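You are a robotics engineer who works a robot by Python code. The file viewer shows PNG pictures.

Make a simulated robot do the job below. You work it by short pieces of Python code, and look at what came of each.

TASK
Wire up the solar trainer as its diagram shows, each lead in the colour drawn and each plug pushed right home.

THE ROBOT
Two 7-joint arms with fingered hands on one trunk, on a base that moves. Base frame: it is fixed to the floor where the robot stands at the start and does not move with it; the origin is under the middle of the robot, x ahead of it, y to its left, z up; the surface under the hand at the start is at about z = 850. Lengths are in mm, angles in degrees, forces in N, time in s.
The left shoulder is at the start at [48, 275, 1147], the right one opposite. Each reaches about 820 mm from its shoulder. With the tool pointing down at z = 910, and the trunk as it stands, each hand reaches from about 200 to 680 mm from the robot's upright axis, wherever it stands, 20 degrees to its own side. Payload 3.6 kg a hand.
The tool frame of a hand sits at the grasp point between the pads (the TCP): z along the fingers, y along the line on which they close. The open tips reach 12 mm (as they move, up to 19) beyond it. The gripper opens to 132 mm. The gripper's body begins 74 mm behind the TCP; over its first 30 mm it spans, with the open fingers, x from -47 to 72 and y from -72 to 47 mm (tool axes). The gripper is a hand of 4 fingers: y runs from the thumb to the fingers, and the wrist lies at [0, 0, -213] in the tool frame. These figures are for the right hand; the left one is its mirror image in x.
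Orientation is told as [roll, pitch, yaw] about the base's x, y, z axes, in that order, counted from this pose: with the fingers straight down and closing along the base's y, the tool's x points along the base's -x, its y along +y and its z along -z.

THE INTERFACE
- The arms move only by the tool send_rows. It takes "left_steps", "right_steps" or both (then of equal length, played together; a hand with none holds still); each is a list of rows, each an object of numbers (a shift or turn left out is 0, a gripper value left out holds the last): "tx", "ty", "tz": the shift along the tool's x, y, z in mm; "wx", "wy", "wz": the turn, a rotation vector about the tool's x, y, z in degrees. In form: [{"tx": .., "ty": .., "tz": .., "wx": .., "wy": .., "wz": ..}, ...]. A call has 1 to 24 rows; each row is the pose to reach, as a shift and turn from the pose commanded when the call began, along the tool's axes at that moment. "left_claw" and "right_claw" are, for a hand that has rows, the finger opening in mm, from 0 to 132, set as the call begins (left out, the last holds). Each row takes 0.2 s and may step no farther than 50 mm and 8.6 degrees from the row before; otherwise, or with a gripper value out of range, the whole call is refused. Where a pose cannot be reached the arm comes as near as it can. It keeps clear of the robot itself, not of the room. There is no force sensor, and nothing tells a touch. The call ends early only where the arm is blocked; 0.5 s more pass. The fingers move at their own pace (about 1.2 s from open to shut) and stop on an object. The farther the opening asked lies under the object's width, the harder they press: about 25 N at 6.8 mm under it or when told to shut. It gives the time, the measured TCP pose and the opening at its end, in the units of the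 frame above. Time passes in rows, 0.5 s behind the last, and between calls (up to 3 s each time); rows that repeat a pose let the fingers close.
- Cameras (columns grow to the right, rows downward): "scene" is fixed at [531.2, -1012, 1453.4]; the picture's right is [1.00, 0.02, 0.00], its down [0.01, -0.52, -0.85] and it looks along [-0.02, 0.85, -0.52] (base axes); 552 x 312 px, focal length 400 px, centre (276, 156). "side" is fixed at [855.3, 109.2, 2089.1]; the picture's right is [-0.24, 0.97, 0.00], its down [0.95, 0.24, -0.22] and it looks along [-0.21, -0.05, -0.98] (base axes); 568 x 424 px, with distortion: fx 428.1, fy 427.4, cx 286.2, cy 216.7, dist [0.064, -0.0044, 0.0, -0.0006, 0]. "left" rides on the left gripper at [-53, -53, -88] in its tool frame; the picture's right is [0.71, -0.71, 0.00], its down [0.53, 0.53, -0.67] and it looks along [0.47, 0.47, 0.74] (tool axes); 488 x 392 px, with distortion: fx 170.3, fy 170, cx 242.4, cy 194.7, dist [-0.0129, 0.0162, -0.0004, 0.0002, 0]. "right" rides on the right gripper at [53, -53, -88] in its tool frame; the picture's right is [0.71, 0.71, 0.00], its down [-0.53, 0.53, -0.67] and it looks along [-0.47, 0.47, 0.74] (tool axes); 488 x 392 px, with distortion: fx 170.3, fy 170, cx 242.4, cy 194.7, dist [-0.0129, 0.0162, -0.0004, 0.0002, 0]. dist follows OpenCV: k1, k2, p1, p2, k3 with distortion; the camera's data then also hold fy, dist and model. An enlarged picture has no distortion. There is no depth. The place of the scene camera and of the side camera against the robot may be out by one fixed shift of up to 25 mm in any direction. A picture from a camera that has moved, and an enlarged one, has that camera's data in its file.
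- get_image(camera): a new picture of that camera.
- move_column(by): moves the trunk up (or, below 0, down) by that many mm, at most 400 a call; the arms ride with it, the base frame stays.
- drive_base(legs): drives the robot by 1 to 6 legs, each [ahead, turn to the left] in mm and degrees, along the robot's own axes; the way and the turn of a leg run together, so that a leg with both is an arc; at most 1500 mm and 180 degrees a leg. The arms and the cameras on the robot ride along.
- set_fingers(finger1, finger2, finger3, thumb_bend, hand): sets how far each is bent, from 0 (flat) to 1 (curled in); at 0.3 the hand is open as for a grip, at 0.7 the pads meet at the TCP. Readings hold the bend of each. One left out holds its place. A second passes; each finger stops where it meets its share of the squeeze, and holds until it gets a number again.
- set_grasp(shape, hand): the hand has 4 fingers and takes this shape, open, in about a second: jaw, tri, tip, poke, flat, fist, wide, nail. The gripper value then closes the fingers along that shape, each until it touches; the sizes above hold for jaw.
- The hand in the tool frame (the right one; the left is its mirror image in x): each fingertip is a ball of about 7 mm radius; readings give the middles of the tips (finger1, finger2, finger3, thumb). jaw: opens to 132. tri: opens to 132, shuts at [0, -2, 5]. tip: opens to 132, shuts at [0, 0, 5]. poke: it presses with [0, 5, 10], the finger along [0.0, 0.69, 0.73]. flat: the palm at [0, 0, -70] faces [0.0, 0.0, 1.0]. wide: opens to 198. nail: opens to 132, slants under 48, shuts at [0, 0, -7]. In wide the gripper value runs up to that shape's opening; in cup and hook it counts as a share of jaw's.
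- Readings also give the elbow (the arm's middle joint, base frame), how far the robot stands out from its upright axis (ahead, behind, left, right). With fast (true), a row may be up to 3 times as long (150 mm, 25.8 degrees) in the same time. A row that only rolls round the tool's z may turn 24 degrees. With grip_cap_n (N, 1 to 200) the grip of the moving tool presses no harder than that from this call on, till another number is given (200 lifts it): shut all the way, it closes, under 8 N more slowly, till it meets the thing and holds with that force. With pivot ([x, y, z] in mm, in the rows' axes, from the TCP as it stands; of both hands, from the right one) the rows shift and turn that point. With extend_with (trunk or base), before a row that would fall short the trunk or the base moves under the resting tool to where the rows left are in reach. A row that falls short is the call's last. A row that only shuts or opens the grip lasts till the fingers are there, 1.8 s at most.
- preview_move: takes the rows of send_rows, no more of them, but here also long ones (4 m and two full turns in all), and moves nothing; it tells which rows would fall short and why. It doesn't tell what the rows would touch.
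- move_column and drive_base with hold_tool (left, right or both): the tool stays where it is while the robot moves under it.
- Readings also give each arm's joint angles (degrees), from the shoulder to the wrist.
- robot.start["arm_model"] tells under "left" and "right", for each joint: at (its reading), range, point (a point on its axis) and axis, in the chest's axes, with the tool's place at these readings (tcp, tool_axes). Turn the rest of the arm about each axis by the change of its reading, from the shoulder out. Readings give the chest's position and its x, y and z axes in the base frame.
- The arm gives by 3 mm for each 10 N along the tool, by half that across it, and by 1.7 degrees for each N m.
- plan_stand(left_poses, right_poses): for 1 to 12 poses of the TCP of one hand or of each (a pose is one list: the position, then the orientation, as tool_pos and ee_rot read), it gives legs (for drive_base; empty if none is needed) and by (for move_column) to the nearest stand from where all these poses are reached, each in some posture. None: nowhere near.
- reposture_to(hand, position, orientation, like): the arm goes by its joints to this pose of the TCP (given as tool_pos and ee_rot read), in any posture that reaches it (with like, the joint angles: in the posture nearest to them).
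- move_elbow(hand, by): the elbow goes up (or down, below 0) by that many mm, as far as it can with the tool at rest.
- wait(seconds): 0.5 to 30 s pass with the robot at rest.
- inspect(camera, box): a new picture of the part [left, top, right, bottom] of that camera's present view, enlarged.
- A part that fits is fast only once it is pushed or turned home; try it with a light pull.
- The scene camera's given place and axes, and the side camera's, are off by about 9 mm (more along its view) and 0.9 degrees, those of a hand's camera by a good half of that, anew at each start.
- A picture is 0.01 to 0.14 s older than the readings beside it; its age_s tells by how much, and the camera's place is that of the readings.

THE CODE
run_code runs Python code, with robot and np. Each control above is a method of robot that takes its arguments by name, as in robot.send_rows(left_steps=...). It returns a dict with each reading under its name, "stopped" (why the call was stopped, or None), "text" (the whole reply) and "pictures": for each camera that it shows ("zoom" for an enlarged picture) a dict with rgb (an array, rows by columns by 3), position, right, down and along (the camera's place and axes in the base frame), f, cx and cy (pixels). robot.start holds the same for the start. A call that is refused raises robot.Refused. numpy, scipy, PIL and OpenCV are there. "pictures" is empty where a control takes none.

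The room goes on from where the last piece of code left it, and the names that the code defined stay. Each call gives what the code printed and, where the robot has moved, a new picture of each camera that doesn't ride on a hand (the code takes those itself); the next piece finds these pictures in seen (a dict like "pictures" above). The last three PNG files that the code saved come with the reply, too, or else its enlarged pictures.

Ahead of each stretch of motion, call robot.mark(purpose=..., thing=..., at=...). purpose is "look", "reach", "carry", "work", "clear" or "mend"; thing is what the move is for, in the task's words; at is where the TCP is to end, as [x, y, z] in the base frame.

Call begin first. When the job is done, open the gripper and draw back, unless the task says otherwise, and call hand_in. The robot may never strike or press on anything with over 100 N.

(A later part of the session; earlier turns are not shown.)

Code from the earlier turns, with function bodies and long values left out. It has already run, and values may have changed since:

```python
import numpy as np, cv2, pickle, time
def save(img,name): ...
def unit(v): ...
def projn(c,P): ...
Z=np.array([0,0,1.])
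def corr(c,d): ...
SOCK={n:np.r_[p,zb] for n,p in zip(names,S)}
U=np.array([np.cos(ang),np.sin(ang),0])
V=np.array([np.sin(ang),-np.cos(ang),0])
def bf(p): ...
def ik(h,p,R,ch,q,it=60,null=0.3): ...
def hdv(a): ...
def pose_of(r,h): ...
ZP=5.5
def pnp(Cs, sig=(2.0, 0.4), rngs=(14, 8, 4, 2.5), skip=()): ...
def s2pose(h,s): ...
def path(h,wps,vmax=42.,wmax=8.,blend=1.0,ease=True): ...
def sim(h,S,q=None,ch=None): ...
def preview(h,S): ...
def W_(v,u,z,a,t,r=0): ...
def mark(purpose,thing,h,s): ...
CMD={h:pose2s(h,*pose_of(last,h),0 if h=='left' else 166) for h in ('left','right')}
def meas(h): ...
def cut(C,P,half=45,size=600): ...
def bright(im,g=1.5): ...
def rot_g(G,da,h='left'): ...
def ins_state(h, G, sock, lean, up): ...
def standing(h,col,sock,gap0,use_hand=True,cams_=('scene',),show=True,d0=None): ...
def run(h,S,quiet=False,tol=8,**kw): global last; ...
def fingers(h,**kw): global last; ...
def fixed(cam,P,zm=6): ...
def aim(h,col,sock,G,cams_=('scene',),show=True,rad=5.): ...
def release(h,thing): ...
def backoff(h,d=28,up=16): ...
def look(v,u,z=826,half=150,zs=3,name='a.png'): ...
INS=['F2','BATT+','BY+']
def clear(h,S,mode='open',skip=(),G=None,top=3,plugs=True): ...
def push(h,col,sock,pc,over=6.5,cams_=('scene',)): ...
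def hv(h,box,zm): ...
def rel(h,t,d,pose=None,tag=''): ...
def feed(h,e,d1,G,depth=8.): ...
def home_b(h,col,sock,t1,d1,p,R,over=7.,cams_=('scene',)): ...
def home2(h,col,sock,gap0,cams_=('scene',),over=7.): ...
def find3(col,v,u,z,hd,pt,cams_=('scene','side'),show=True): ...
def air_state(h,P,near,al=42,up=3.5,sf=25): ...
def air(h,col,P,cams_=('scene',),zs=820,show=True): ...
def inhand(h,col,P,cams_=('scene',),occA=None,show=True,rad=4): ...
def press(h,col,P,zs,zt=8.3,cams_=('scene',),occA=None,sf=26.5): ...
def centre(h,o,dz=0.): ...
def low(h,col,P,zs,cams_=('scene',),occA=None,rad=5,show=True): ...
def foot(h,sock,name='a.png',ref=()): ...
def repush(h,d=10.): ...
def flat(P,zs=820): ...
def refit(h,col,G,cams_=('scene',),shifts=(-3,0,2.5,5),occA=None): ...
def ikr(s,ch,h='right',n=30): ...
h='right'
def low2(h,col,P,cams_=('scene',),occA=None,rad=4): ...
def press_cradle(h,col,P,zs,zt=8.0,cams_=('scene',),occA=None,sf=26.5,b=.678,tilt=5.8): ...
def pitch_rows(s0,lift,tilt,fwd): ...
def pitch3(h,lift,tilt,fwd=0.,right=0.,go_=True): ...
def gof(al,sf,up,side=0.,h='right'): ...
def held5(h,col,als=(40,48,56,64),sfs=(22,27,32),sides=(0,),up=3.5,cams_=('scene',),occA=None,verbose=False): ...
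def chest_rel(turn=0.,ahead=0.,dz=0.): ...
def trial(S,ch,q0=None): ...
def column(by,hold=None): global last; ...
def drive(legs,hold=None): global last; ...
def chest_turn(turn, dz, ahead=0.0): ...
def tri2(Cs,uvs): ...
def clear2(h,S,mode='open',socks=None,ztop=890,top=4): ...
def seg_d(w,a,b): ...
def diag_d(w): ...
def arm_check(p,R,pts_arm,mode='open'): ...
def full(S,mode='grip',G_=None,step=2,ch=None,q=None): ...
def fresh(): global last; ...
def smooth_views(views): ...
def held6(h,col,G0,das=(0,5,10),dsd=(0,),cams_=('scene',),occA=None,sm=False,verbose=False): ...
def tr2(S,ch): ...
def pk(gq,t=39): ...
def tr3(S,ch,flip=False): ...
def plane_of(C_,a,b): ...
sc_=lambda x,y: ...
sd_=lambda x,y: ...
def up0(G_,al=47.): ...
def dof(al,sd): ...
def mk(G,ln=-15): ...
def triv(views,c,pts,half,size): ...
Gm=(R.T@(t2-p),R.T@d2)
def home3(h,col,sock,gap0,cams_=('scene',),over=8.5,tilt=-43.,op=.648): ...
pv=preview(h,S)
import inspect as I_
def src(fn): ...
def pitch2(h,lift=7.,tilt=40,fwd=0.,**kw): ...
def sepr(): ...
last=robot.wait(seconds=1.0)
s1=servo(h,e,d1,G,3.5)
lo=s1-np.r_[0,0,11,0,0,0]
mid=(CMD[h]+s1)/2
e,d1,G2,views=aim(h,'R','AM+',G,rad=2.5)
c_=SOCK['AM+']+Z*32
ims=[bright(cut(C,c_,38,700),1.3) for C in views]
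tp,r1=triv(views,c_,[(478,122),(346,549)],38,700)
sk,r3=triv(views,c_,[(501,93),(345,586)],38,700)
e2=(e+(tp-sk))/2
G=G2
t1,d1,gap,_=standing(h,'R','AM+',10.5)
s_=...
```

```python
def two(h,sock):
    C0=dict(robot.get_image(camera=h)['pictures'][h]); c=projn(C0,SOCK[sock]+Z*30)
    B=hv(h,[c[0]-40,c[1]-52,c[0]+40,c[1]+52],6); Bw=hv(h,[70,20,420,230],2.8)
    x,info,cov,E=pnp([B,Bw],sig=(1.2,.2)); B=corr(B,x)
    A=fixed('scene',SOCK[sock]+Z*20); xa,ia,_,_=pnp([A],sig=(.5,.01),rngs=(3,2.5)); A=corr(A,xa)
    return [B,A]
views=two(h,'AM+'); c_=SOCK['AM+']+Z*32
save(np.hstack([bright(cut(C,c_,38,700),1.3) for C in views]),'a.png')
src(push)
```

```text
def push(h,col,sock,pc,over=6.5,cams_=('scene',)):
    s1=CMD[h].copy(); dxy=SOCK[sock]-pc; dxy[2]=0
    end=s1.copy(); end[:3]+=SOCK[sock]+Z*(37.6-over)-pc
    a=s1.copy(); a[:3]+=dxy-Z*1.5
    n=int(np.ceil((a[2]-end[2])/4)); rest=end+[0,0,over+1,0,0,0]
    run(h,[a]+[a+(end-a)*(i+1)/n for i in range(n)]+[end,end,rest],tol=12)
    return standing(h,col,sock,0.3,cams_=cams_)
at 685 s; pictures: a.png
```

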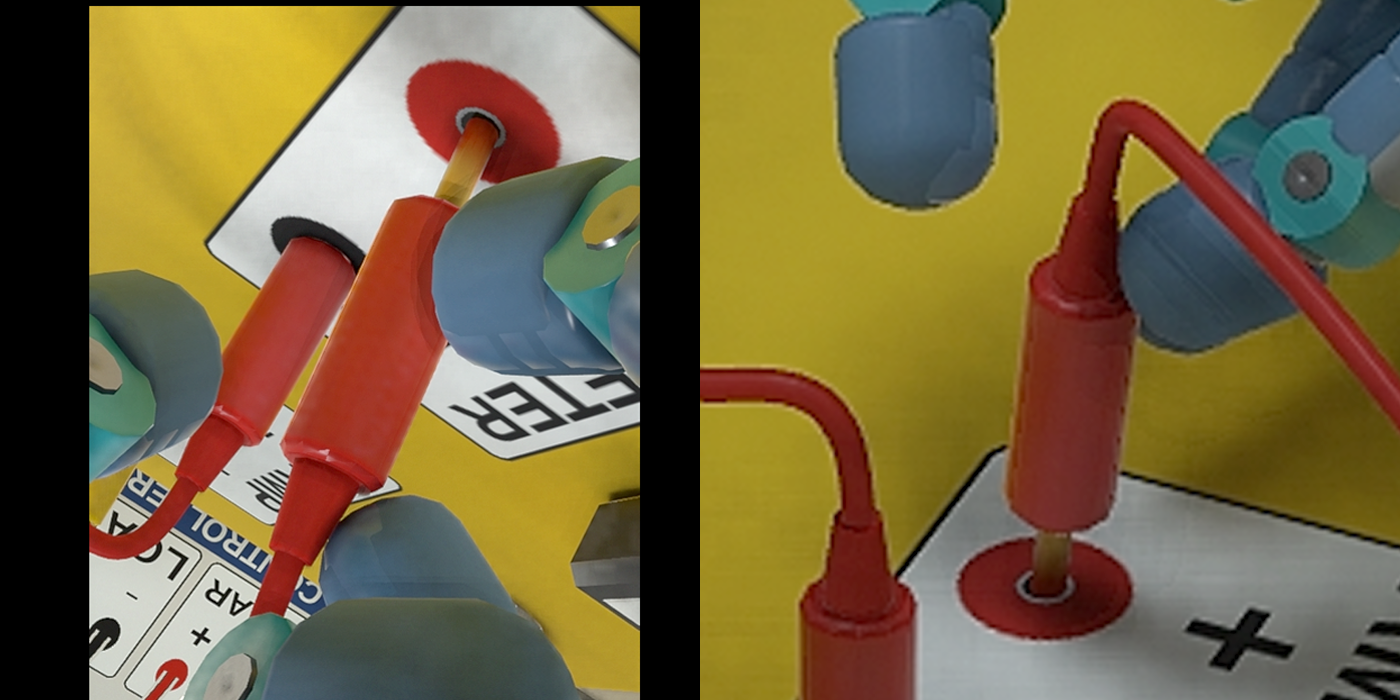

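```python
bt,r2=triv(views,c_,[(290,557),(395,200)],38,700)
sk,r3=triv(views,c_,[(481,128),(345,586)],38,700)
print(bf(bt-SOCK['AM+']),r2,bf(sk-SOCK['AM+']),r3)
d0=unit(SOCK['AM+']-bt); t0=bt+d0*58; print('gap',(t0-d0*16)[2]-SOCK['AM+'][2],np.degrees(bf(-d0)[:2]))
t1,d1,gap,(p,R)=standing(h,'R','AM+',(t0-d0*16)[2]-SOCK['AM+'][2],d0=d0)
pc=p+R[:,2]*ZP; print(bf(pc-(t1-d1*54.8)), bf(t1-d1*54.8-SOCK['AM+']))
```

```text
[ 6.01 -2.24 54.53] [0.19, 0.19] [0.06 0.07 0.35] [0.12, 0.12]
gap 12.820313612373297 [ 6.27 -2.33]
t 685.1 AM+ gap 12.92 lean [ 5.64 -1.16] [(0.42, 0.73, 0.77), (0.4, 0.75, 0.47)] pinch rel. socket [-0.67  3.91 50.26]
[-6.27  5.01 -1.26] [ 5.6  -1.09 51.53]
at 685 s; pictures: a.png
```

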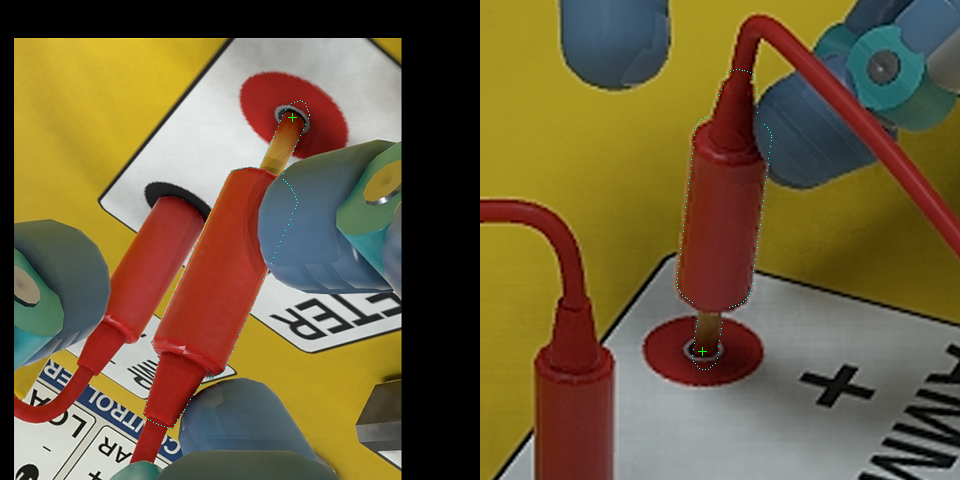

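```python
s=CMD[h].copy(); s[:3]+=V*0.2+U*(-3.9)+Z*0.7
run(h,[s])
fingers(h,finger2=.695,thumb_bend=.695)
t1,d1,gap,(p,R)=standing(h,'R','AM+',12.3)
pc=p+R[:,2]*ZP; print(bf(pc-(t1-d1*54.8)), bf(t1-d1*54.8-SOCK['AM+']))
```

```text
t 685.6 at [589.2  75.8 900.3] [ 75.7 -42.9  -0. ] err [-0.5  0.9 -0.6] q [  75   57 -106  113  100  -89  124]
t 686.9 f1 r 29.5 z 5.2 | f2 8.2 z 4.0 | th -8.3 z 4.3 [0.56, 0.7, 1.0, 0.69]
t 686.9 AM+ gap 12.15 lean [ 2.01 -3.87] [(0.32, 0.64, 0.24), (0.3, 0.69, 0.0)] pinch rel. socket [-0.15  0.12 50.37]
[-2.1   3.43 -0.47] [ 1.95 -3.31 50.84]
at 687 s; pictures: scene, side, a.png
```

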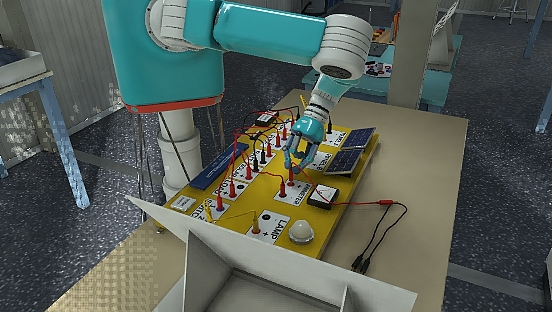

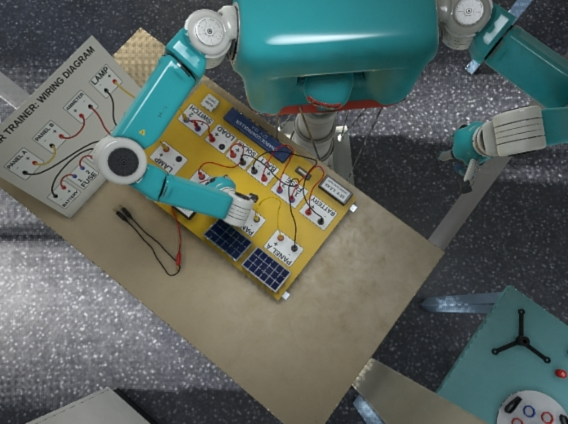

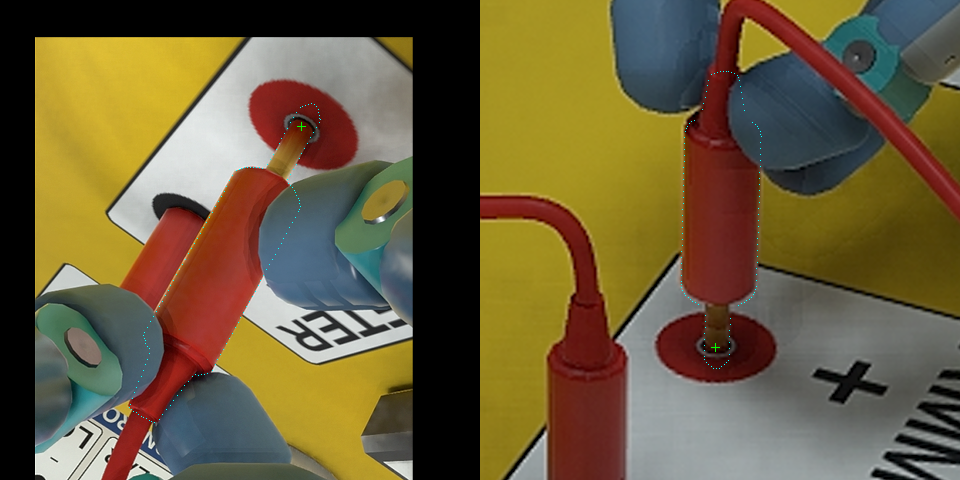

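```python
t1,d1,gap,_=push(h,'R','AM+',pc-V*0.4+U*0.8,8.5)
if 'AM+' not in INS: INS.append('AM+')
foot(h,'AM+','b.png',ref=('AM-',))
```

```text
t 689.4 at [591.   74.3 889.1] [ 75.7 -42.9  -0.1] err [0.8 0.3 0. ] q [  73   56 -106  111   99  -88  124]
t 689.4 AM+ gap 0.06 lean [ 0.4  -0.65] [(0.0, 0.63, 0.21), (0.0, 0.55, 0.0)] pinch rel. socket [ 0.82 -0.78 39.16]
at 689 s; pictures: scene, side, a.png, b.png
```

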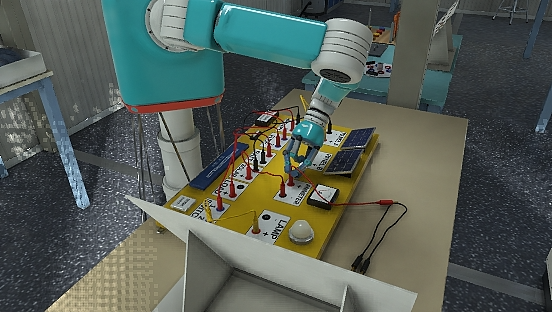

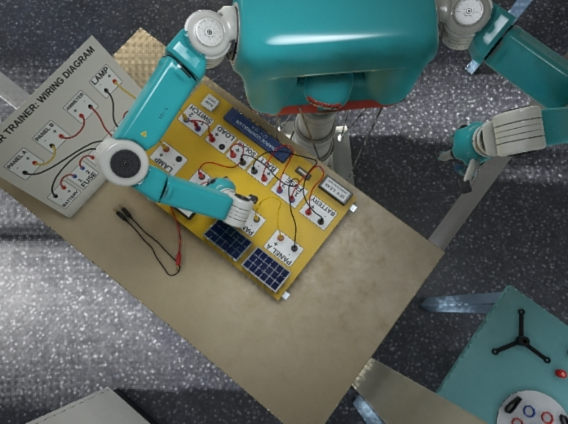

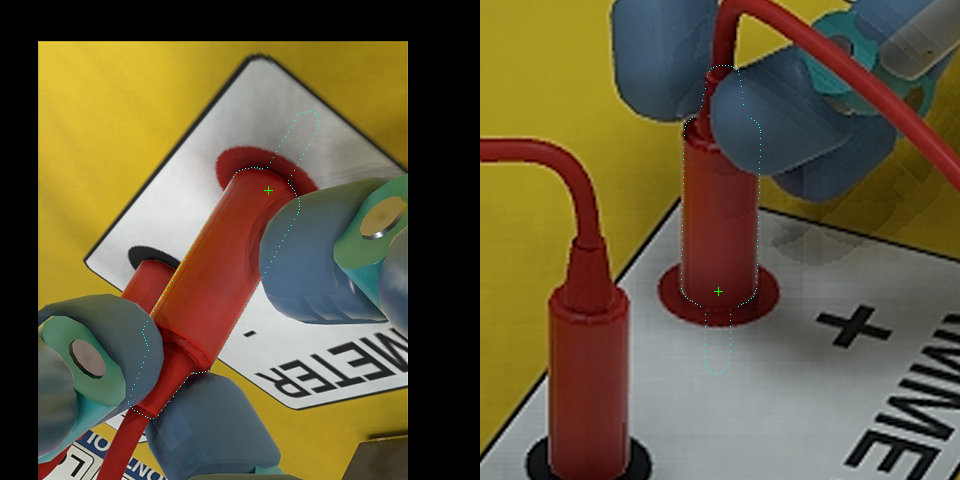

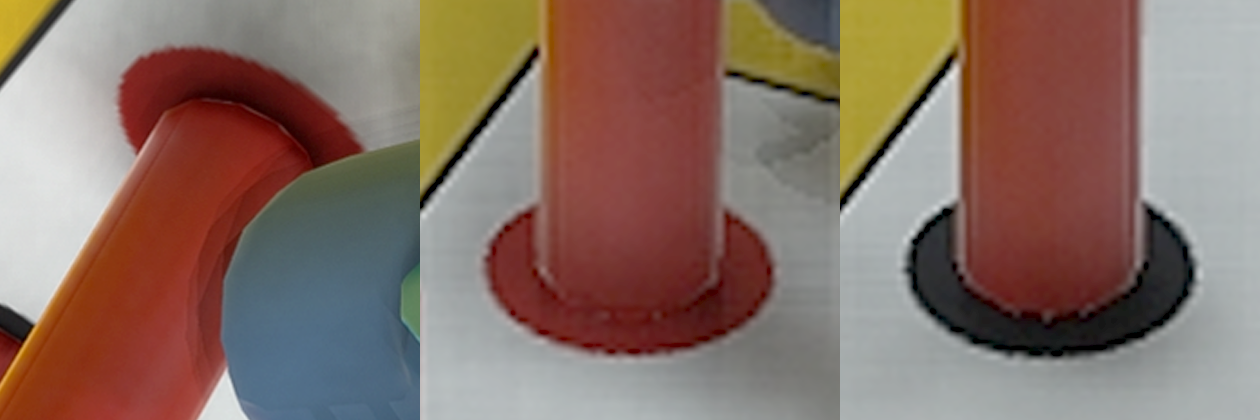

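```python
look(810,110,826,130,4,'a.png')
Pb=find3('R',853,150,826,20,0)
```

```text
found tip [848.43 146.65 827.58] heading 33.5 pitch -5.2 [(0.96, 1.0, 0.76), (0.74, 1.0, 0.89)] axis at 42 [813.57 123.54 831.41]
at 689 s; pictures: a.png, b.png
```

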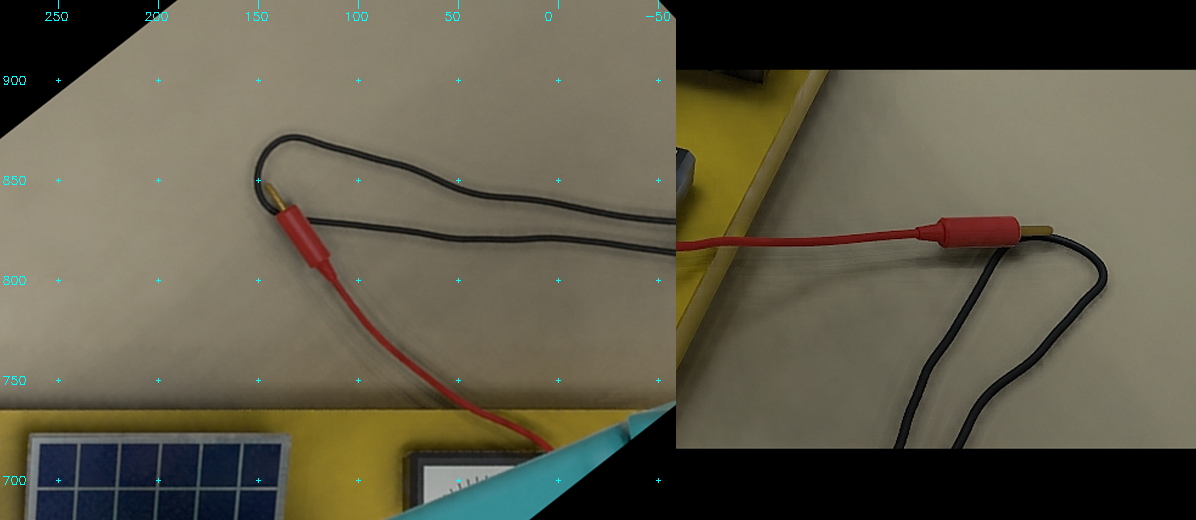

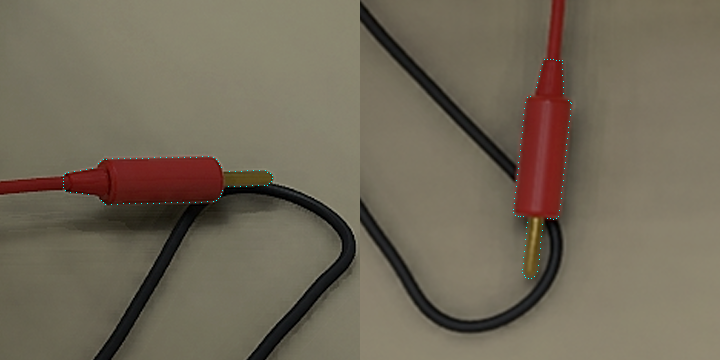

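```python
P=Pb
g=air_state(h,P,33,43,2.5,25.5); print(bf(g[:3]).round(1),g[3:].round(1))
print(clear(h,[g],'open',top=4))
a=g.copy(); a[2]+=15
b0=backoff(h,28,16)
wps=[b0,W_(650,135,955,66,-25),W_(745,140,930,48,10),W_(805,124,875,36,33),a]
S=path(h,[CMD[h].copy()]+wps,vmax=40,blend=.8); o_=full(S,'open',None,step=2); print(len(S),preview(h,S),clear2(h,S[2:],'open'))
Gt=gof(43,25.5,2.5)
for lean in (-30,-18,-8,5):
    hs=ins_state(h,Gt,'PB+',lean,8); lo=hs-np.r_[0,0,19,0,0,0]
    print(lean,bf(hs[:3]).round(),hs[3:].round(1),clear(h,[lo],'grip',top=3),clear2(h,[lo],'open',top=3))
```

```text
[813.8 123.7 828.9] [33.5 37.8  0. ]
[(1.8, 'table', 0, 'c5'), (16.8, 'board', 0, 'c6'), (17.8, 'amm', 0, 'body-100'), (23.6, 'pan2', 0, 'body-100')]
rows 13 max err 0.0 min margin 10
[596  90 900] [ 75. -41.] [  75   56 -105  111  100  -88  123] 0.0 [145. 292.] [ 713    8 1236]
[640 128 944] [ 68. -28.] [  80   66 -100  111  102  -84  122] 0.0 [198. 318.] [ 714  -29 1278]
[681 137 947] [ 60. -14.] [ 78  75 -96 113  96 -75 124] 0.0 [222. 282.] [ 708  -77 1289]
[719 139 937] [53.  0.] [ 72  82 -92 116  86 -63 129] 0.0 [233. 247.] [ 698 -120 1287]
[757 137 919] [46. 15.] [ 63  86 -88 118  69 -51 141] 0.0 [219. 215.] [ 686 -151 1275]
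[794 127 884] [38. 29.] [ 41  85 -73 116  41 -44 160] 0.0 [180. 165.] [ 673 -179 1231]
[814 124 844] [34. 38.] [ 10  71 -40 110  24 -48 155] 0.0 [131.  88.] [ 628 -207 1128]
[814 124 844] [34. 38.] [ 10  71 -40 110  24 -48 155] 0.0 [131.  88.] [ 628 -207 1128]
min loop/diag [131.  88.] [(16.8, 'table', 11, 'c5'), (27.1, 'board', 11, 'c6'), (28.7, 'amm', 11, 'body-100')]
13 every row is in reach [(65.0, 'AM+ cable', 'c11'), (76.3, 'PB- cable', 'cam'), (79.1, 'AM+', 'c11'), (92.2, 'PB-', 'c1')]
-30 [588. 187. 899.] [-30. -47.   0.] [(6.1, 'board', 0, 'c1'), (6.8, 'pan2', 0, 'cam'), (7.7, 'pan0', 0, 'c0')] [(20.2, 'PB-', 'c11'), (24.0, 'PB- cable', 'c11'), (48.1, 'AM+ cable', 'c3')]
-18 [587. 186. 899.] [-18. -47.   0.] [(3.5, 'pan0', 0, 'c0'), (6.1, 'board', 0, 'c1'), (6.8, 'pan2', 0, 'cam')] [(15.3, 'PB-', 'c10'), (18.5, 'PB- cable', 'c10'), (52.3, 'AM+ cable', 'c3')]
-8 [587. 186. 899.] [ -8. -47.   0.] [(1.8, 'pan0', 0, 'c0'), (6.1, 'board', 0, 'c1'), (6.8, 'pan2', 0, 'cam')] [(11.0, 'PB-', 'c10'), (14.1, 'PB- cable', 'c10'), (56.7, 'AM+ cable', 'c3')]
5 [587. 185. 899.] [  5. -47.   0.] [(1.5, 'pan0', 0, 'c0'), (6.1, 'board', 0, 'c1'), (8.8, 'pan2', 0, 'cam')] [(7.4, 'PB-', 'c10'), (8.1, 'PB- cable', 'c10'), (64.9, 'AM+', 'c3')]
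at 689 s; pictures: scene, side
```

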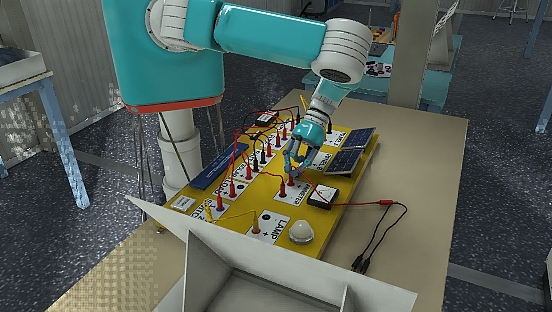

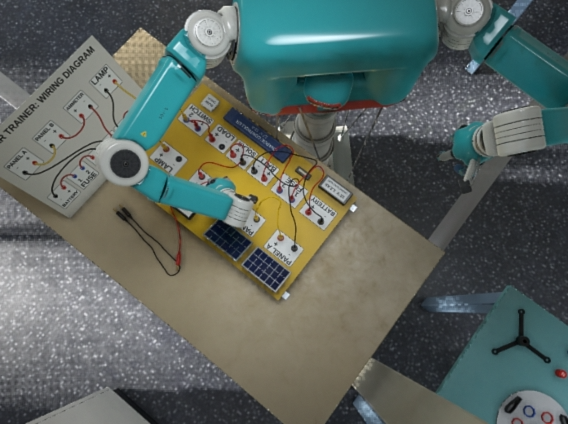

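```python
g=air_state(h,P,33,45,2.8,25.); a=g.copy(); a[2]+=15
wps=[b0,W_(650,135,955,66,-25),W_(745,140,930,48,10),W_(805,124,875,36,34),a]
S=path(h,[CMD[h].copy()]+wps,vmax=40,blend=.8); assert 'every row' in preview(h,S)
release(h,'red plug in ammeter +')
run(h,S[:2],quiet=True) if False else None
mark('reach','red lead (ammeter + to panel B +), second plug',h,g)
run(h,S)
P=air(h,'R',P)
G,o=rel(h,*P)
print(clear(h,[g],'open',top=4))
```

```text
t 690.4 f1 r 38.4 z 6.1 | f2 17.8 z 4.4 | th -17.3 z 4.9 [0.51, 0.64, 1.0, 0.64]
t 693.8 at [815.7 123.9 844. ] [33.5 39.8 -0.2] err [ 1.5 -0.   0.4] q [ 22  77 -59 110  16 -44 172]
air: moved [ 0.24 -0.2   0.21] heading 33.6 pitch -5.3 [(0.77, 0.82, 0.66), (0.96, 0.41, 0.62)]
 t 693.8 al 45.1 side -0.1 sf 25.7 up -13.1 y -0.8 sep 35.1 r1 38.4
[(1.4, 'table', 0, 'c5'), (14.2, 'board', 0, 'c6'), (14.4, 'amm', 0, 'body-100'), (22.3, 'pan2', 0, 'body-100')]
at 694 s; pictures: scene, side, a.png
```

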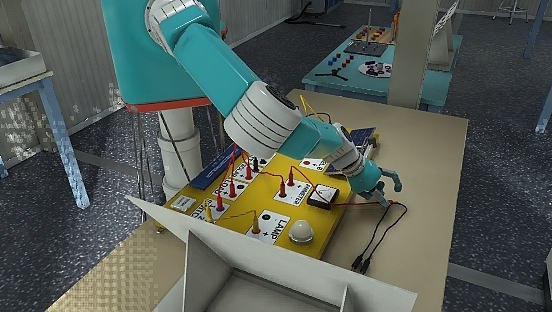

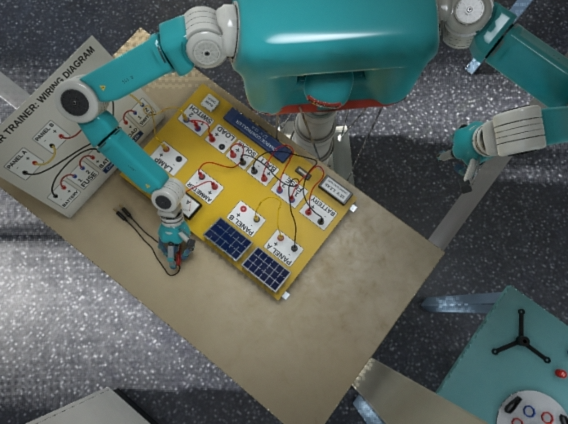

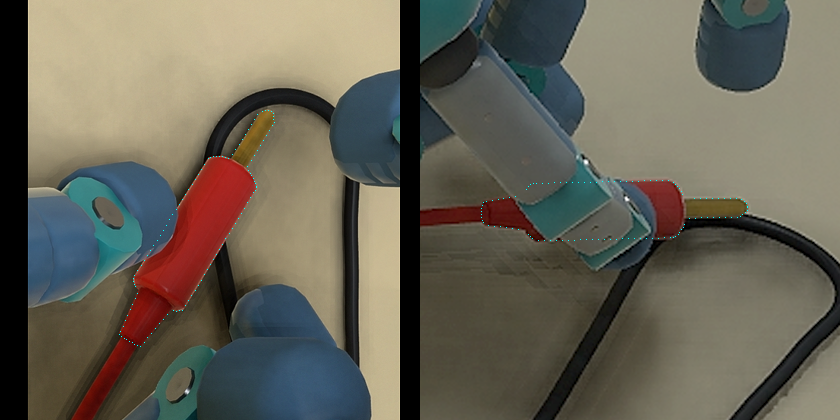

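```python
err=CMD[h]-meas(h)
g=air_state(h,P,33,45,2.6,25.); g[:2]+=err[:2]; g[2]+=np.clip(err[2],-1,1)*.7
print(bf(g[:3]).round(1),g[3:].round(1))
m=g.copy(); m[2]+=6.5
Gt=gof(47,25,2.5)
for lean in (-35,-25,-18):
    hs=ins_state(h,Gt,'PB+',lean,8); a=hs.copy(); a[2]+=22
    wps=[g,W_(810,124,880,32,34),W_(745,150,950,18,8),W_(655,180,950,lean*.6,-28),a,hs]
    S=path(h,wps,vmax=36,blend=.7); print(lean); o_=full(S,'grip',Gt,step=3)
run(h,[m,g])
r_=inhand(h,'R',P)
```

```text
[813.  123.7 828.7] [33.6 39.7  0. ]
-35
rows 16 max err 74.2 min margin 0
[812 124 846] [33. 38.] [ 12  72 -43 110  23 -48 158] 0.0 [133.  94.] [ 632 -205 1136]
[772 139 921] [24. 19.] [ 17  63 -24 117  49 -86 148] 0.0 [141. 111.] [ 642 -171 1112]
[726 156 950] [10.  0.] [  29   60  -26  112   68 -102  164] 0.0 [147. 156.] [ 668 -123 1120]
[686 170 950] [ -8. -16.] [  24   45  -11  105   71 -115  172] 17.9 [ 87. 152.] [ 637  -91 1055]
[638 182 942] [-25. -32.] [  14   32    4  101   73 -115  172] 66.4 [ 25. 127.] [578 -86 998]
[588 187 899] [-35. -43.] [   3   14   14  106   64 -115  172] 60.4 [-55. 119.] [475 -68 945]
[588 187 899] [-35. -43.] [   3   14   14  106   64 -115  172] 60.4 [-55. 119.] [475 -68 945]
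min loop/diag [-64.  93.] [(8.0, 'board', 14, 'pin'), (25.7, 'pan0', 14, 'c0'), (27.3, 'PB-', 14, 'c11')]
-25
rows 15 max err 57.4 min margin 0
[812 124 846] [33. 38.] [ 12  72 -43 110  23 -48 158] 0.0 [133.  94.] [ 632 -205 1136]
[771 140 922] [24. 18.] [ 17  63 -24 117  49 -86 148] 0.0 [142. 112.] [ 643 -170 1112]
[723 157 950] [10. -1.] [  29   60  -27  111   69 -102  164] 0.0 [149. 158.] [ 669 -122 1122]
[679 172 950] [ -6. -18.] [  25   45  -12  104   74 -115  172] 15.6 [ 89. 155.] [ 639  -88 1057]
[615 184 932] [-21. -37.] [  13   32    1  100   77 -115  172] 57.4 [ 20. 125.] [573 -86 994]
[587 187 899] [-25. -43.] [   7   23    5  101   72 -115  172] 47.2 [-28. 116.] [524 -80 964]
min loop/diag [-28.  94.] [(8.0, 'board', 13, 'pin'), (23.6, 'pan0', 13, 'c0'), (25.0, 'PB-', 13, 'c11')]
-18
rows 15 max err 44.6 min margin 0
[812 124 846] [33. 38.] [ 12  72 -43 110  23 -48 158] 0.0 [133.  93.] [ 632 -205 1136]
[773 139 920] [24. 19.] [ 16  63 -24 117  48 -85 148] 0.0 [140. 109.] [ 641 -172 1111]
[725 157 950] [12.  0.] [  29   60  -27  112   68 -102  162] 0.0 [149. 157.] [ 668 -123 1121]
[680 172 950] [ -3. -18.] [  26   46  -14  104   74 -115  172] 5.9 [ 96. 160.] [ 645  -87 1064]
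[614 184 932] [-15. -37.] [  16   35   -4   99   81 -115  172] 44.6 [ 38. 133.] [ 592  -85 1008]
[587 186 899] [-18. -43.] [  11   28   -1   98   77 -115  172] 35.2 [ -1. 122.] [552 -81 980]
min loop/diag [-1. 92.] [(8.0, 'board', 13, 'pin'), (22.7, 'pan0', 13, 'c0'), (23.0, 'PB-', 13, 'c10')]
t 694.6 at [813.6 123.4 829.1] [33.6 39.8 -0.2] err [ 0.7 -0.3  0.4] q [ 19  75 -56 109  15 -44 170]
[(0.89, 0.73, 0.64), (0.93, 0.63, 0.0)] t 694.6 al 40.1 side -3.8 sf 26.2 up -0.2 y 0.8 sep 35.1 r1 38.4
at 695 s; pictures: scene, side, a.png
```

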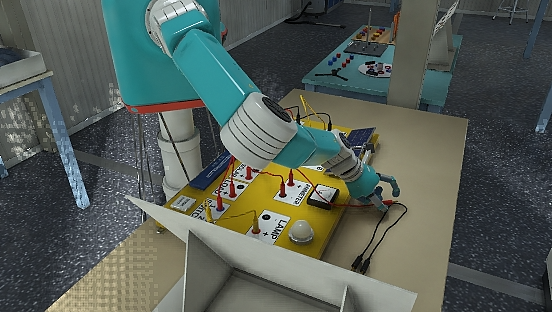

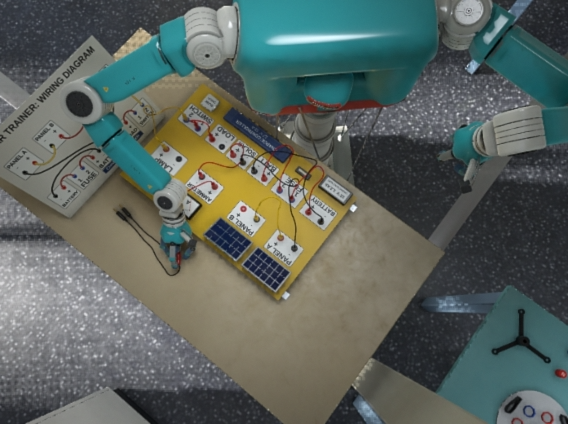

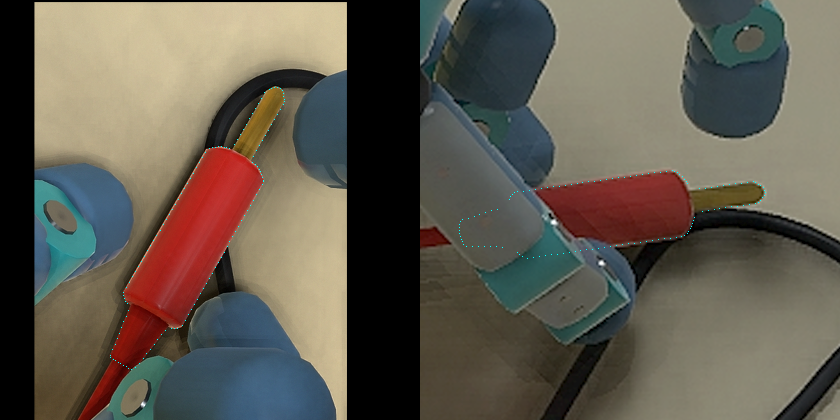

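```python
print(robot.start['arm_model']['right']['range'])
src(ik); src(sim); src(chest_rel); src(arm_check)
ch0=chest_rel()
rng_=np.random.default_rng(0)
lim=np.array(robot.start['arm_model']['right']['range'],float)
for lean in (-45,-30,-18,-5,10,30,50,70):
    hs=ins_state(h,Gt,'PB+',lean,-6); sols=[]
    for k in range(40):
        q0=lim[:,0]+(lim[:,1]-lim[:,0])*rng_.uniform(.1,.9,7)
        r=ik(h,*s2pose(h,hs),ch0,q0,it=80)
        if r[1]<.5: sols.append((min((r[0]-lim[:,0]).min(),(lim[:,1]-r[0]).min()),r[0]))
    fl=[s for s in sols if s[1][5]<0]; un=[s for s in sols if s[1][5]>0]
    pr=lambda L: (round(max(L,key=lambda a:a[0])[0]),max(L,key=lambda a:a[0])[1].round().astype(int).tolist()) if L else None
    print(lean,'flipped',pr(fl),'unflipped',pr(un),clear(h,[hs],'grip',top=2),clear2(h,[hs],'open',top=2))
```

```text
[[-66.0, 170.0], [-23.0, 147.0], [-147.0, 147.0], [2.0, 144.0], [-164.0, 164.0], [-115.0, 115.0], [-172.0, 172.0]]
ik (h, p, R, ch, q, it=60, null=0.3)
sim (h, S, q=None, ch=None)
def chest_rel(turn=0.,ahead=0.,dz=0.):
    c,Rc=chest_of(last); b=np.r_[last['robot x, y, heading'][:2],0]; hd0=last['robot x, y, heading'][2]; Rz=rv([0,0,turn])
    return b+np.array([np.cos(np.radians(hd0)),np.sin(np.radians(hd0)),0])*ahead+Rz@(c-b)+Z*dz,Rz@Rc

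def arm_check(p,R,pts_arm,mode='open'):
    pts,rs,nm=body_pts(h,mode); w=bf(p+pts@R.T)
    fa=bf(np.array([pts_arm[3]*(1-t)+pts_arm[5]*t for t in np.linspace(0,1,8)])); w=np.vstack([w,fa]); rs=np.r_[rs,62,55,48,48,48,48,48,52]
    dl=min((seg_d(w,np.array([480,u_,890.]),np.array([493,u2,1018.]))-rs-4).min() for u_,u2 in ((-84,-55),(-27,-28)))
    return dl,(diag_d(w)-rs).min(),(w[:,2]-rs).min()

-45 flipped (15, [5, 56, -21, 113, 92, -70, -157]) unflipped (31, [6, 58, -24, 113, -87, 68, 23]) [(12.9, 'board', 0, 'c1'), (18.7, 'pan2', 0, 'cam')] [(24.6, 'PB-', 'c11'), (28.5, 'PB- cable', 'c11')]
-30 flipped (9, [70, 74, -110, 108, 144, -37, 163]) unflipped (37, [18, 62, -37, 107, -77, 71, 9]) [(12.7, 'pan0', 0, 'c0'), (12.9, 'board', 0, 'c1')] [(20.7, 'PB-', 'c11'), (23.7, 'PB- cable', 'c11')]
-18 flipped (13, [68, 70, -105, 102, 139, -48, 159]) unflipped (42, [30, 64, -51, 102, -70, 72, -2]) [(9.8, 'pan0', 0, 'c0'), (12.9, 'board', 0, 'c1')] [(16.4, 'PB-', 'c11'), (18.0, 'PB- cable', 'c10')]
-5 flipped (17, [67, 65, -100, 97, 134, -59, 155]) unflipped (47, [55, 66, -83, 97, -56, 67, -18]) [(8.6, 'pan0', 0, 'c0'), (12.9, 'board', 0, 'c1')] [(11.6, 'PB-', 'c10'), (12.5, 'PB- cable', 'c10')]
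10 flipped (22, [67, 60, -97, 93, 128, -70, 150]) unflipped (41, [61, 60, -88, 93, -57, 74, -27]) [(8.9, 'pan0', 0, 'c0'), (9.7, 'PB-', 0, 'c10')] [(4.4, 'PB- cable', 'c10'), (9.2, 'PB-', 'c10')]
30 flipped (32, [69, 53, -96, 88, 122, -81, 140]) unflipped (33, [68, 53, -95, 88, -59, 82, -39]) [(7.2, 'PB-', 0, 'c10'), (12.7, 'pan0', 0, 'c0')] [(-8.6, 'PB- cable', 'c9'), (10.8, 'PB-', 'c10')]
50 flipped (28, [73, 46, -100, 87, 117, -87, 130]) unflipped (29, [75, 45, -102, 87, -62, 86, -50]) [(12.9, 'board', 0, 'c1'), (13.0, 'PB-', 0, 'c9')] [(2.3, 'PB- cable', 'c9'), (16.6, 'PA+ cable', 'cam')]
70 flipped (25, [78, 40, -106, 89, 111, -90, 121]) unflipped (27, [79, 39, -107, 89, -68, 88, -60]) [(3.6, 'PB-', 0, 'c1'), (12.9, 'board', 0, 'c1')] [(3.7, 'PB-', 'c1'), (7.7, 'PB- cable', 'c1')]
at 695 s; pictures: none, as the robot has not moved
```

```python
def toPB(G_,lean):
    hs=ins_state(h,G_,'PB+',lean,8); a=hs.copy(); a[2]+=22
    return [W_(808,124,880,36,34),W_(750,142,945,44,10),W_(672,165,958,38,-24),W_(618,181,945,10,-39),a,hs],hs
for lean in (-18,-10):
    wps,hs=toPB(Gt,lean)
    S=path(h,[CMD[h].copy()]+wps,vmax=36,blend=.7); print(lean); o_=full(S,'grip',Gt,step=2); print(len(S),preview(h,S+[hs-[0,0,16,0,0,0]]),clear2(h,S,'grip'))
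```

```text
-18
rows 18 max err 0.0 min margin 7
[811 124 846] [34. 38.] [ 11  72 -41 111  24 -47 156] 0.0 [133.  90.] [ 630 -208 1134]
[787 131 904] [39. 25.] [ 15  75 -33 116  50 -62 138] 0.0 [165. 107.] [ 644 -203 1159]
[751 142 941] [43. 10.] [ 27  74 -34 116  68 -81 132] 0.0 [188. 142.] [ 667 -169 1170]
[715 152 951] [41. -5.] [ 41  69 -45 110  80 -93 136] 0.0 [196. 187.] [ 690 -121 1178]
[680 163 956] [ 38. -20.] [ 54  66 -60 102  95 -96 141] 0.0 [214. 238.] [ 705  -75 1199]
[650 171 953] [ 27. -30.] [ 61  65 -72  98 109 -91 149] 0.0 [228. 262.] [ 710  -57 1215]
[624 179 946] [ 13. -37.] [ 64  66 -80  97 120 -83 155] 0.0 [226. 265.] [ 711  -58 1225]
[605 183 934] [ -2. -41.] [ 65  70 -88 101 128 -69 161] 0.0 [209. 256.] [ 710  -75 1236]
[589 186 912] [-17. -43.] [ 66  73 -98 105 135 -53 165] 0.0 [194. 249.] [ 707  -88 1245]
[587 186 899] [-18. -43.] [  67   72 -101  104  136  -50  163] 0.0 [193. 253.] [ 709  -82 1242]
min loop/diag [133.  90.] [(8.0, 'board', 16, 'pin'), (22.7, 'pan0', 16, 'c0'), (23.0, 'PB-', 16, 'c10')]
18 every row is in reach [(22.3, 'PB- cable', 'c10'), (27.3, 'PB-', 'c11'), (58.5, 'AM+ cable', 'c3'), (66.7, 'AM+', 'c3')]
-10
rows 17 max err 0.0 min margin 10
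[811 124 846] [34. 38.] [ 11  72 -41 111  24 -47 156] 0.0 [133.  90.] [ 630 -208 1134]
[787 131 904] [39. 25.] [ 15  75 -33 116  50 -62 138] 0.0 [165. 107.] [ 644 -203 1160]
[751 142 941] [43. 10.] [ 27  74 -34 116  68 -81 132] 0.0 [188. 142.] [ 668 -169 1170]
[715 152 951] [41. -5.] [ 41  69 -45 110  80 -93 136] 0.0 [196. 187.] [ 690 -121 1178]
[680 163 956] [ 38. -20.] [ 54  66 -60 102  95 -96 141] 0.0 [214. 238.] [ 705  -75 1199]
[650 172 953] [ 27. -30.] [ 61  65 -72  98 109 -91 149] 0.0 [228. 262.] [ 710  -57 1216]
[623 179 946] [ 13. -37.] [ 64  66 -80  97 120 -83 155] 0.0 [226. 265.] [ 711  -58 1224]
[599 184 930] [ -2. -41.] [ 64  70 -88 101 128 -69 161] 0.0 [207. 256.] [ 710  -73 1232]
[587 186 899] [-10. -43.] [ 65  69 -96 101 133 -58 161] 0.0 [198. 255.] [ 710  -72 1229]
[587 186 899] [-10. -43.] [ 65  69 -96 101 133 -58 161] 0.0 [198. 255.] [ 710  -72 1229]
min loop/diag [133.  90.] [(8.0, 'board', 15, 'pin'), (20.7, 'PB-', 15, 'c10'), (22.2, 'pan0', 15, 'c0')]
17 every row is in reach [(19.4, 'PB- cable', 'c10'), (25.5, 'PB-', 'c10'), (61.4, 'AM+ cable', 'c3'), (69.1, 'AM+', 'c3')]
at 695 s; pictures: scene, side
```

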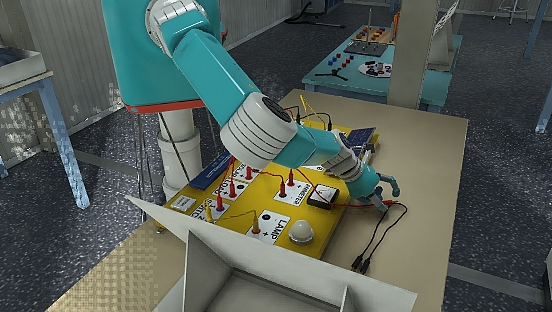

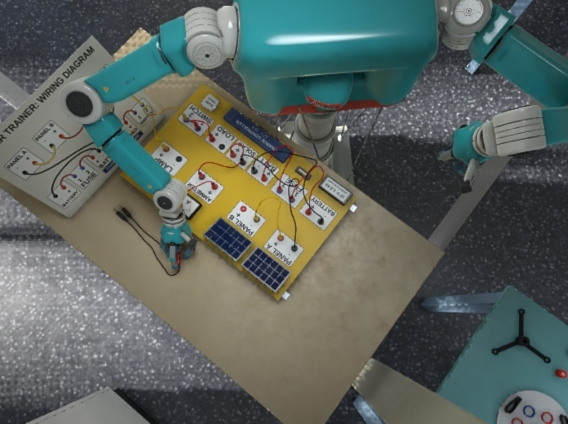

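```python
s=CMD[h].copy(); s[4]-=3.5; s[2]-=.4; s[:3]+=hdv(s[3])*1.0+hdv(s[3]-90)*.6
run(h,[s])
p,R=pose_of(last,h)
r_=inhand(h,'R',P); print(type(r_),len(r_))
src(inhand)
```

```text
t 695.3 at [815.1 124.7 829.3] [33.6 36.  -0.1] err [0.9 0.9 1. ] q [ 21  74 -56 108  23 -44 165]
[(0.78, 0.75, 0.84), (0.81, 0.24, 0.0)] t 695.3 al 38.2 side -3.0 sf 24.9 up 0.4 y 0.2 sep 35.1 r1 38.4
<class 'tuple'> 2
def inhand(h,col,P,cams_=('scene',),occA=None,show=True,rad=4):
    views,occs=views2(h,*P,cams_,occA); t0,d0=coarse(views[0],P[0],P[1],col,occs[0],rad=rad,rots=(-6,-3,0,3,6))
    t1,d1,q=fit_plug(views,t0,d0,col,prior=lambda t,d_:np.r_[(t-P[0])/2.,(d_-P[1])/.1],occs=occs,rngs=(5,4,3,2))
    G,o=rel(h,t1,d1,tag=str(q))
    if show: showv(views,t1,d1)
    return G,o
at 695 s; pictures: scene, side, a.png
```

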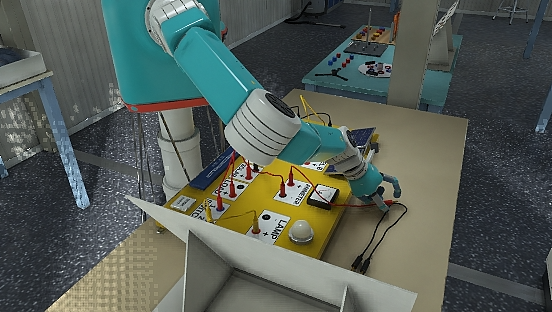

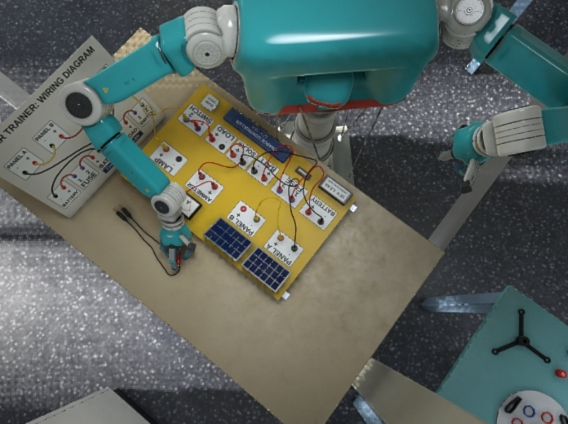

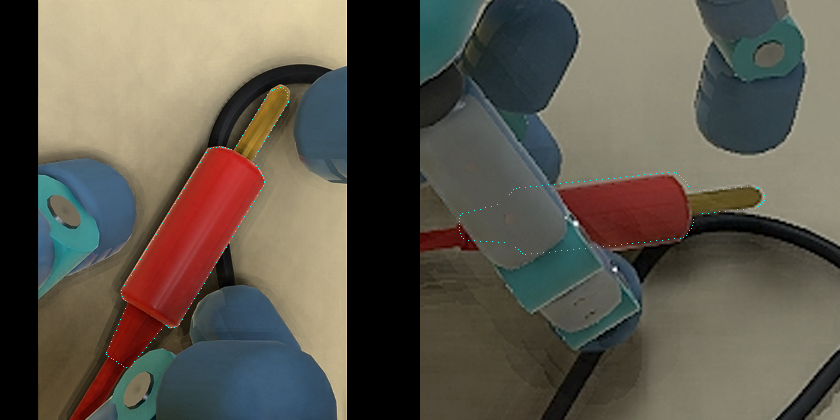

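```python
s=CMD[h].copy(); s[2]-=1.4; s[:3]-=hdv(s[3])*.8
run(h,[s])
fingers(h,finger2=.683,thumb_bend=.683)
G,o=held6(h,'R',gof(38,25.5,1.5),das=(-4,0,4),cams_=('scene',)); print(up0(G,o['al']))
```

```text
t 696.0 at [814.  124.5 827.5] [33.5 36.3 -0.1] err [0.5 1.2 0.6] q [ 19  74 -54 108  23 -44 163]
t 696.9 f1 r 38.4 z 6.1 | f2 13.5 z 6.9 | th -9.2 z 6.9 [0.51, 0.65, 1.0, 0.7]
held6 [(0.86, 0.67, 0.76), (0.75, 0.38, 0.0)] t 696.9 al 36.6 side -3.2 sf 26.2 up 1.1 y 0.2 sep 22.7 r1 38.4
4.03
at 697 s; pictures: scene, side, a.png
```

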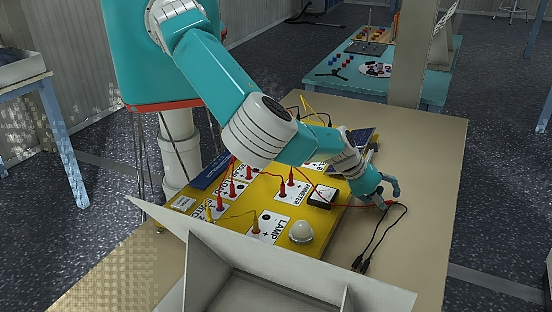

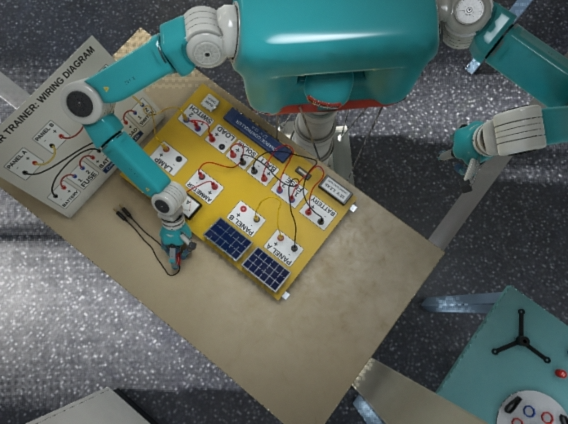

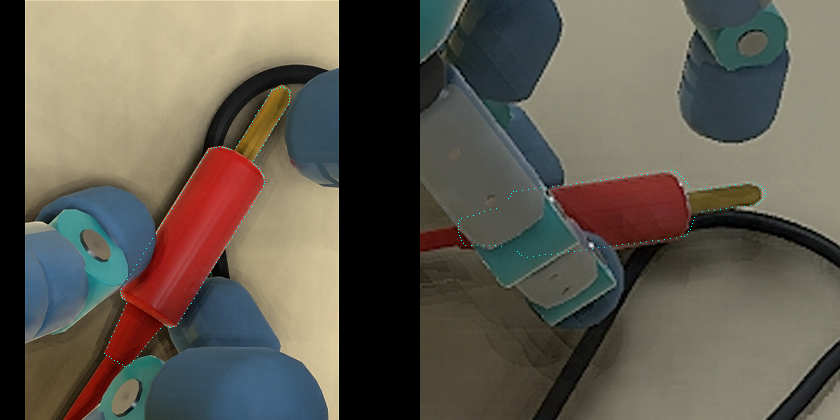

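```python
mark('carry','red lead (ammeter + to panel B +), second plug',h,hs)
s=CMD[h].copy(); run(h,[s+[0,0,5,0,0,0],s+[0,0,13,0,1,0],s+[0,0,20,0,2,0]])
sepr()
G,o=held6(h,'R',G,das=(-4,0,4,8),cams_=('scene',))
```

```text
t 698.0 at [813.7 124.4 847. ] [33.5 38.1 -0. ] err [0.2 1.1 0.1] q [ 14  74 -47 110  23 -46 161]
t 698.0 sep 23.3 mid 1.8 [[38.4, 0.3, 6.1], [0.4, 13.5, 8.0], [-0.4, -9.8, 7.2]]
held6 [(0.75, 0.72, 0.27), (0.16, 0.4, 0.0)] t 698.0 al 51.2 side -4.4 sf 26.2 up -0.4 y 0.9 sep 23.3 r1 38.4
at 698 s; pictures: scene, side, a.png
```

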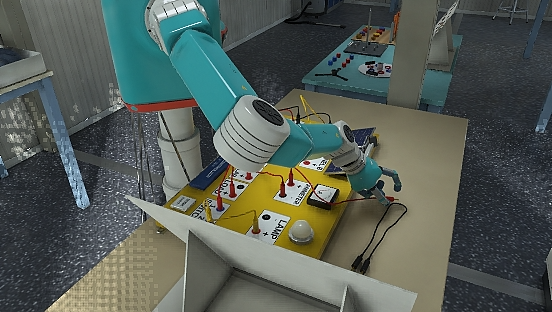

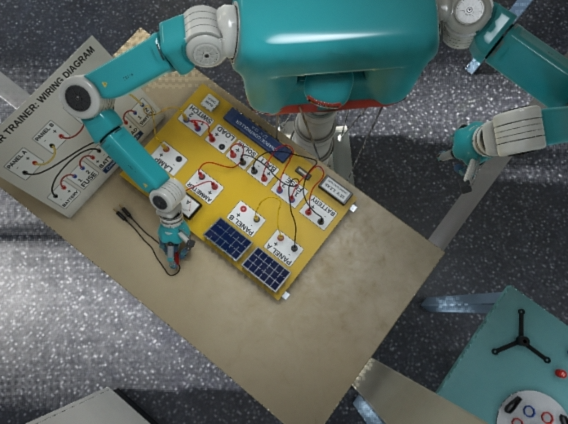

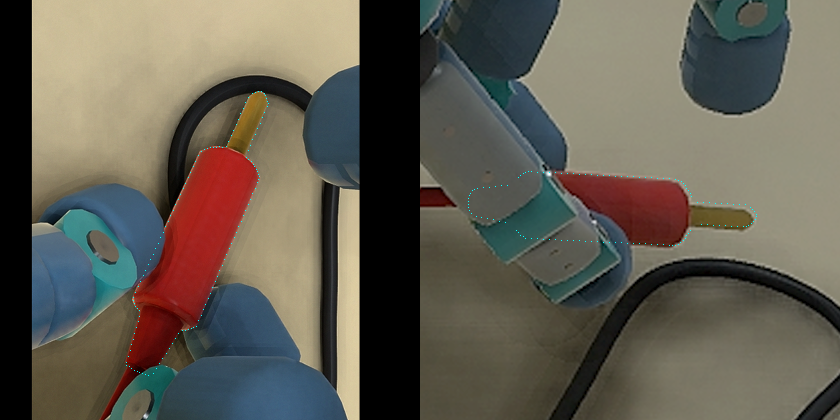

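```python
fingers(h,finger1=.638)
G,o=held6(h,'R',G,das=(-4,0,4),cams_=()); sp=sepr()
assert 21<sp<24.2 and o['al']>42
Gc=(G[0].copy(),G[1].copy())
Gm=rot_g(G,-3,h)
wps,hs=toPB(Gm,-16); print(bf(hs[:3]).round(1),hs[3:].round(1))
wps=wps[:-1]+[hs+[0,0,3,0,0,0]]
S=path(h,[CMD[h].copy()]+wps,vmax=36,blend=.7); o_=full(S,'grip',Gm,step=0); pv=preview(h,S+[hs-[0,0,16,0,0,0]]); print(len(S),pv,clear2(h,S,'grip'))
assert 'every row' in pv
run(h,S); sepr()
e,d1,G,views=aim(h,'R','PB+',Gm)
c_=SOCK['PB+']+Z*32
save(np.hstack([bright(cut(C,c_,42,700),1.3) for C in views]),'b.png')
```

```text
t 698.8 f1 r 20.5 z 5.7 | f2 14.5 z 6.7 | th -9.8 z 7.2 [0.62, 0.64, 1.0, 0.7]
held6 [(0.79, 0.5, 0.53)] t 698.8 al 52.3 side -3.7 sf 26.5 up 0.9 y -0.4 sep 24.3 r1 20.5
t 698.8 sep 24.3 mid 2.3 [[20.5, -0.2, 5.7], [-0.4, 14.5, 6.7], [-0.4, -9.8, 7.2]]
Traceback (most recent call last):
  File "code385", line 3, in <module>
    assert 21<sp<24.2 and o['al']>42
           ^^^^^^^^^^^^^^^^^^^^^^^^^
AssertionError
at 699 s; pictures: scene, side, a.png
```

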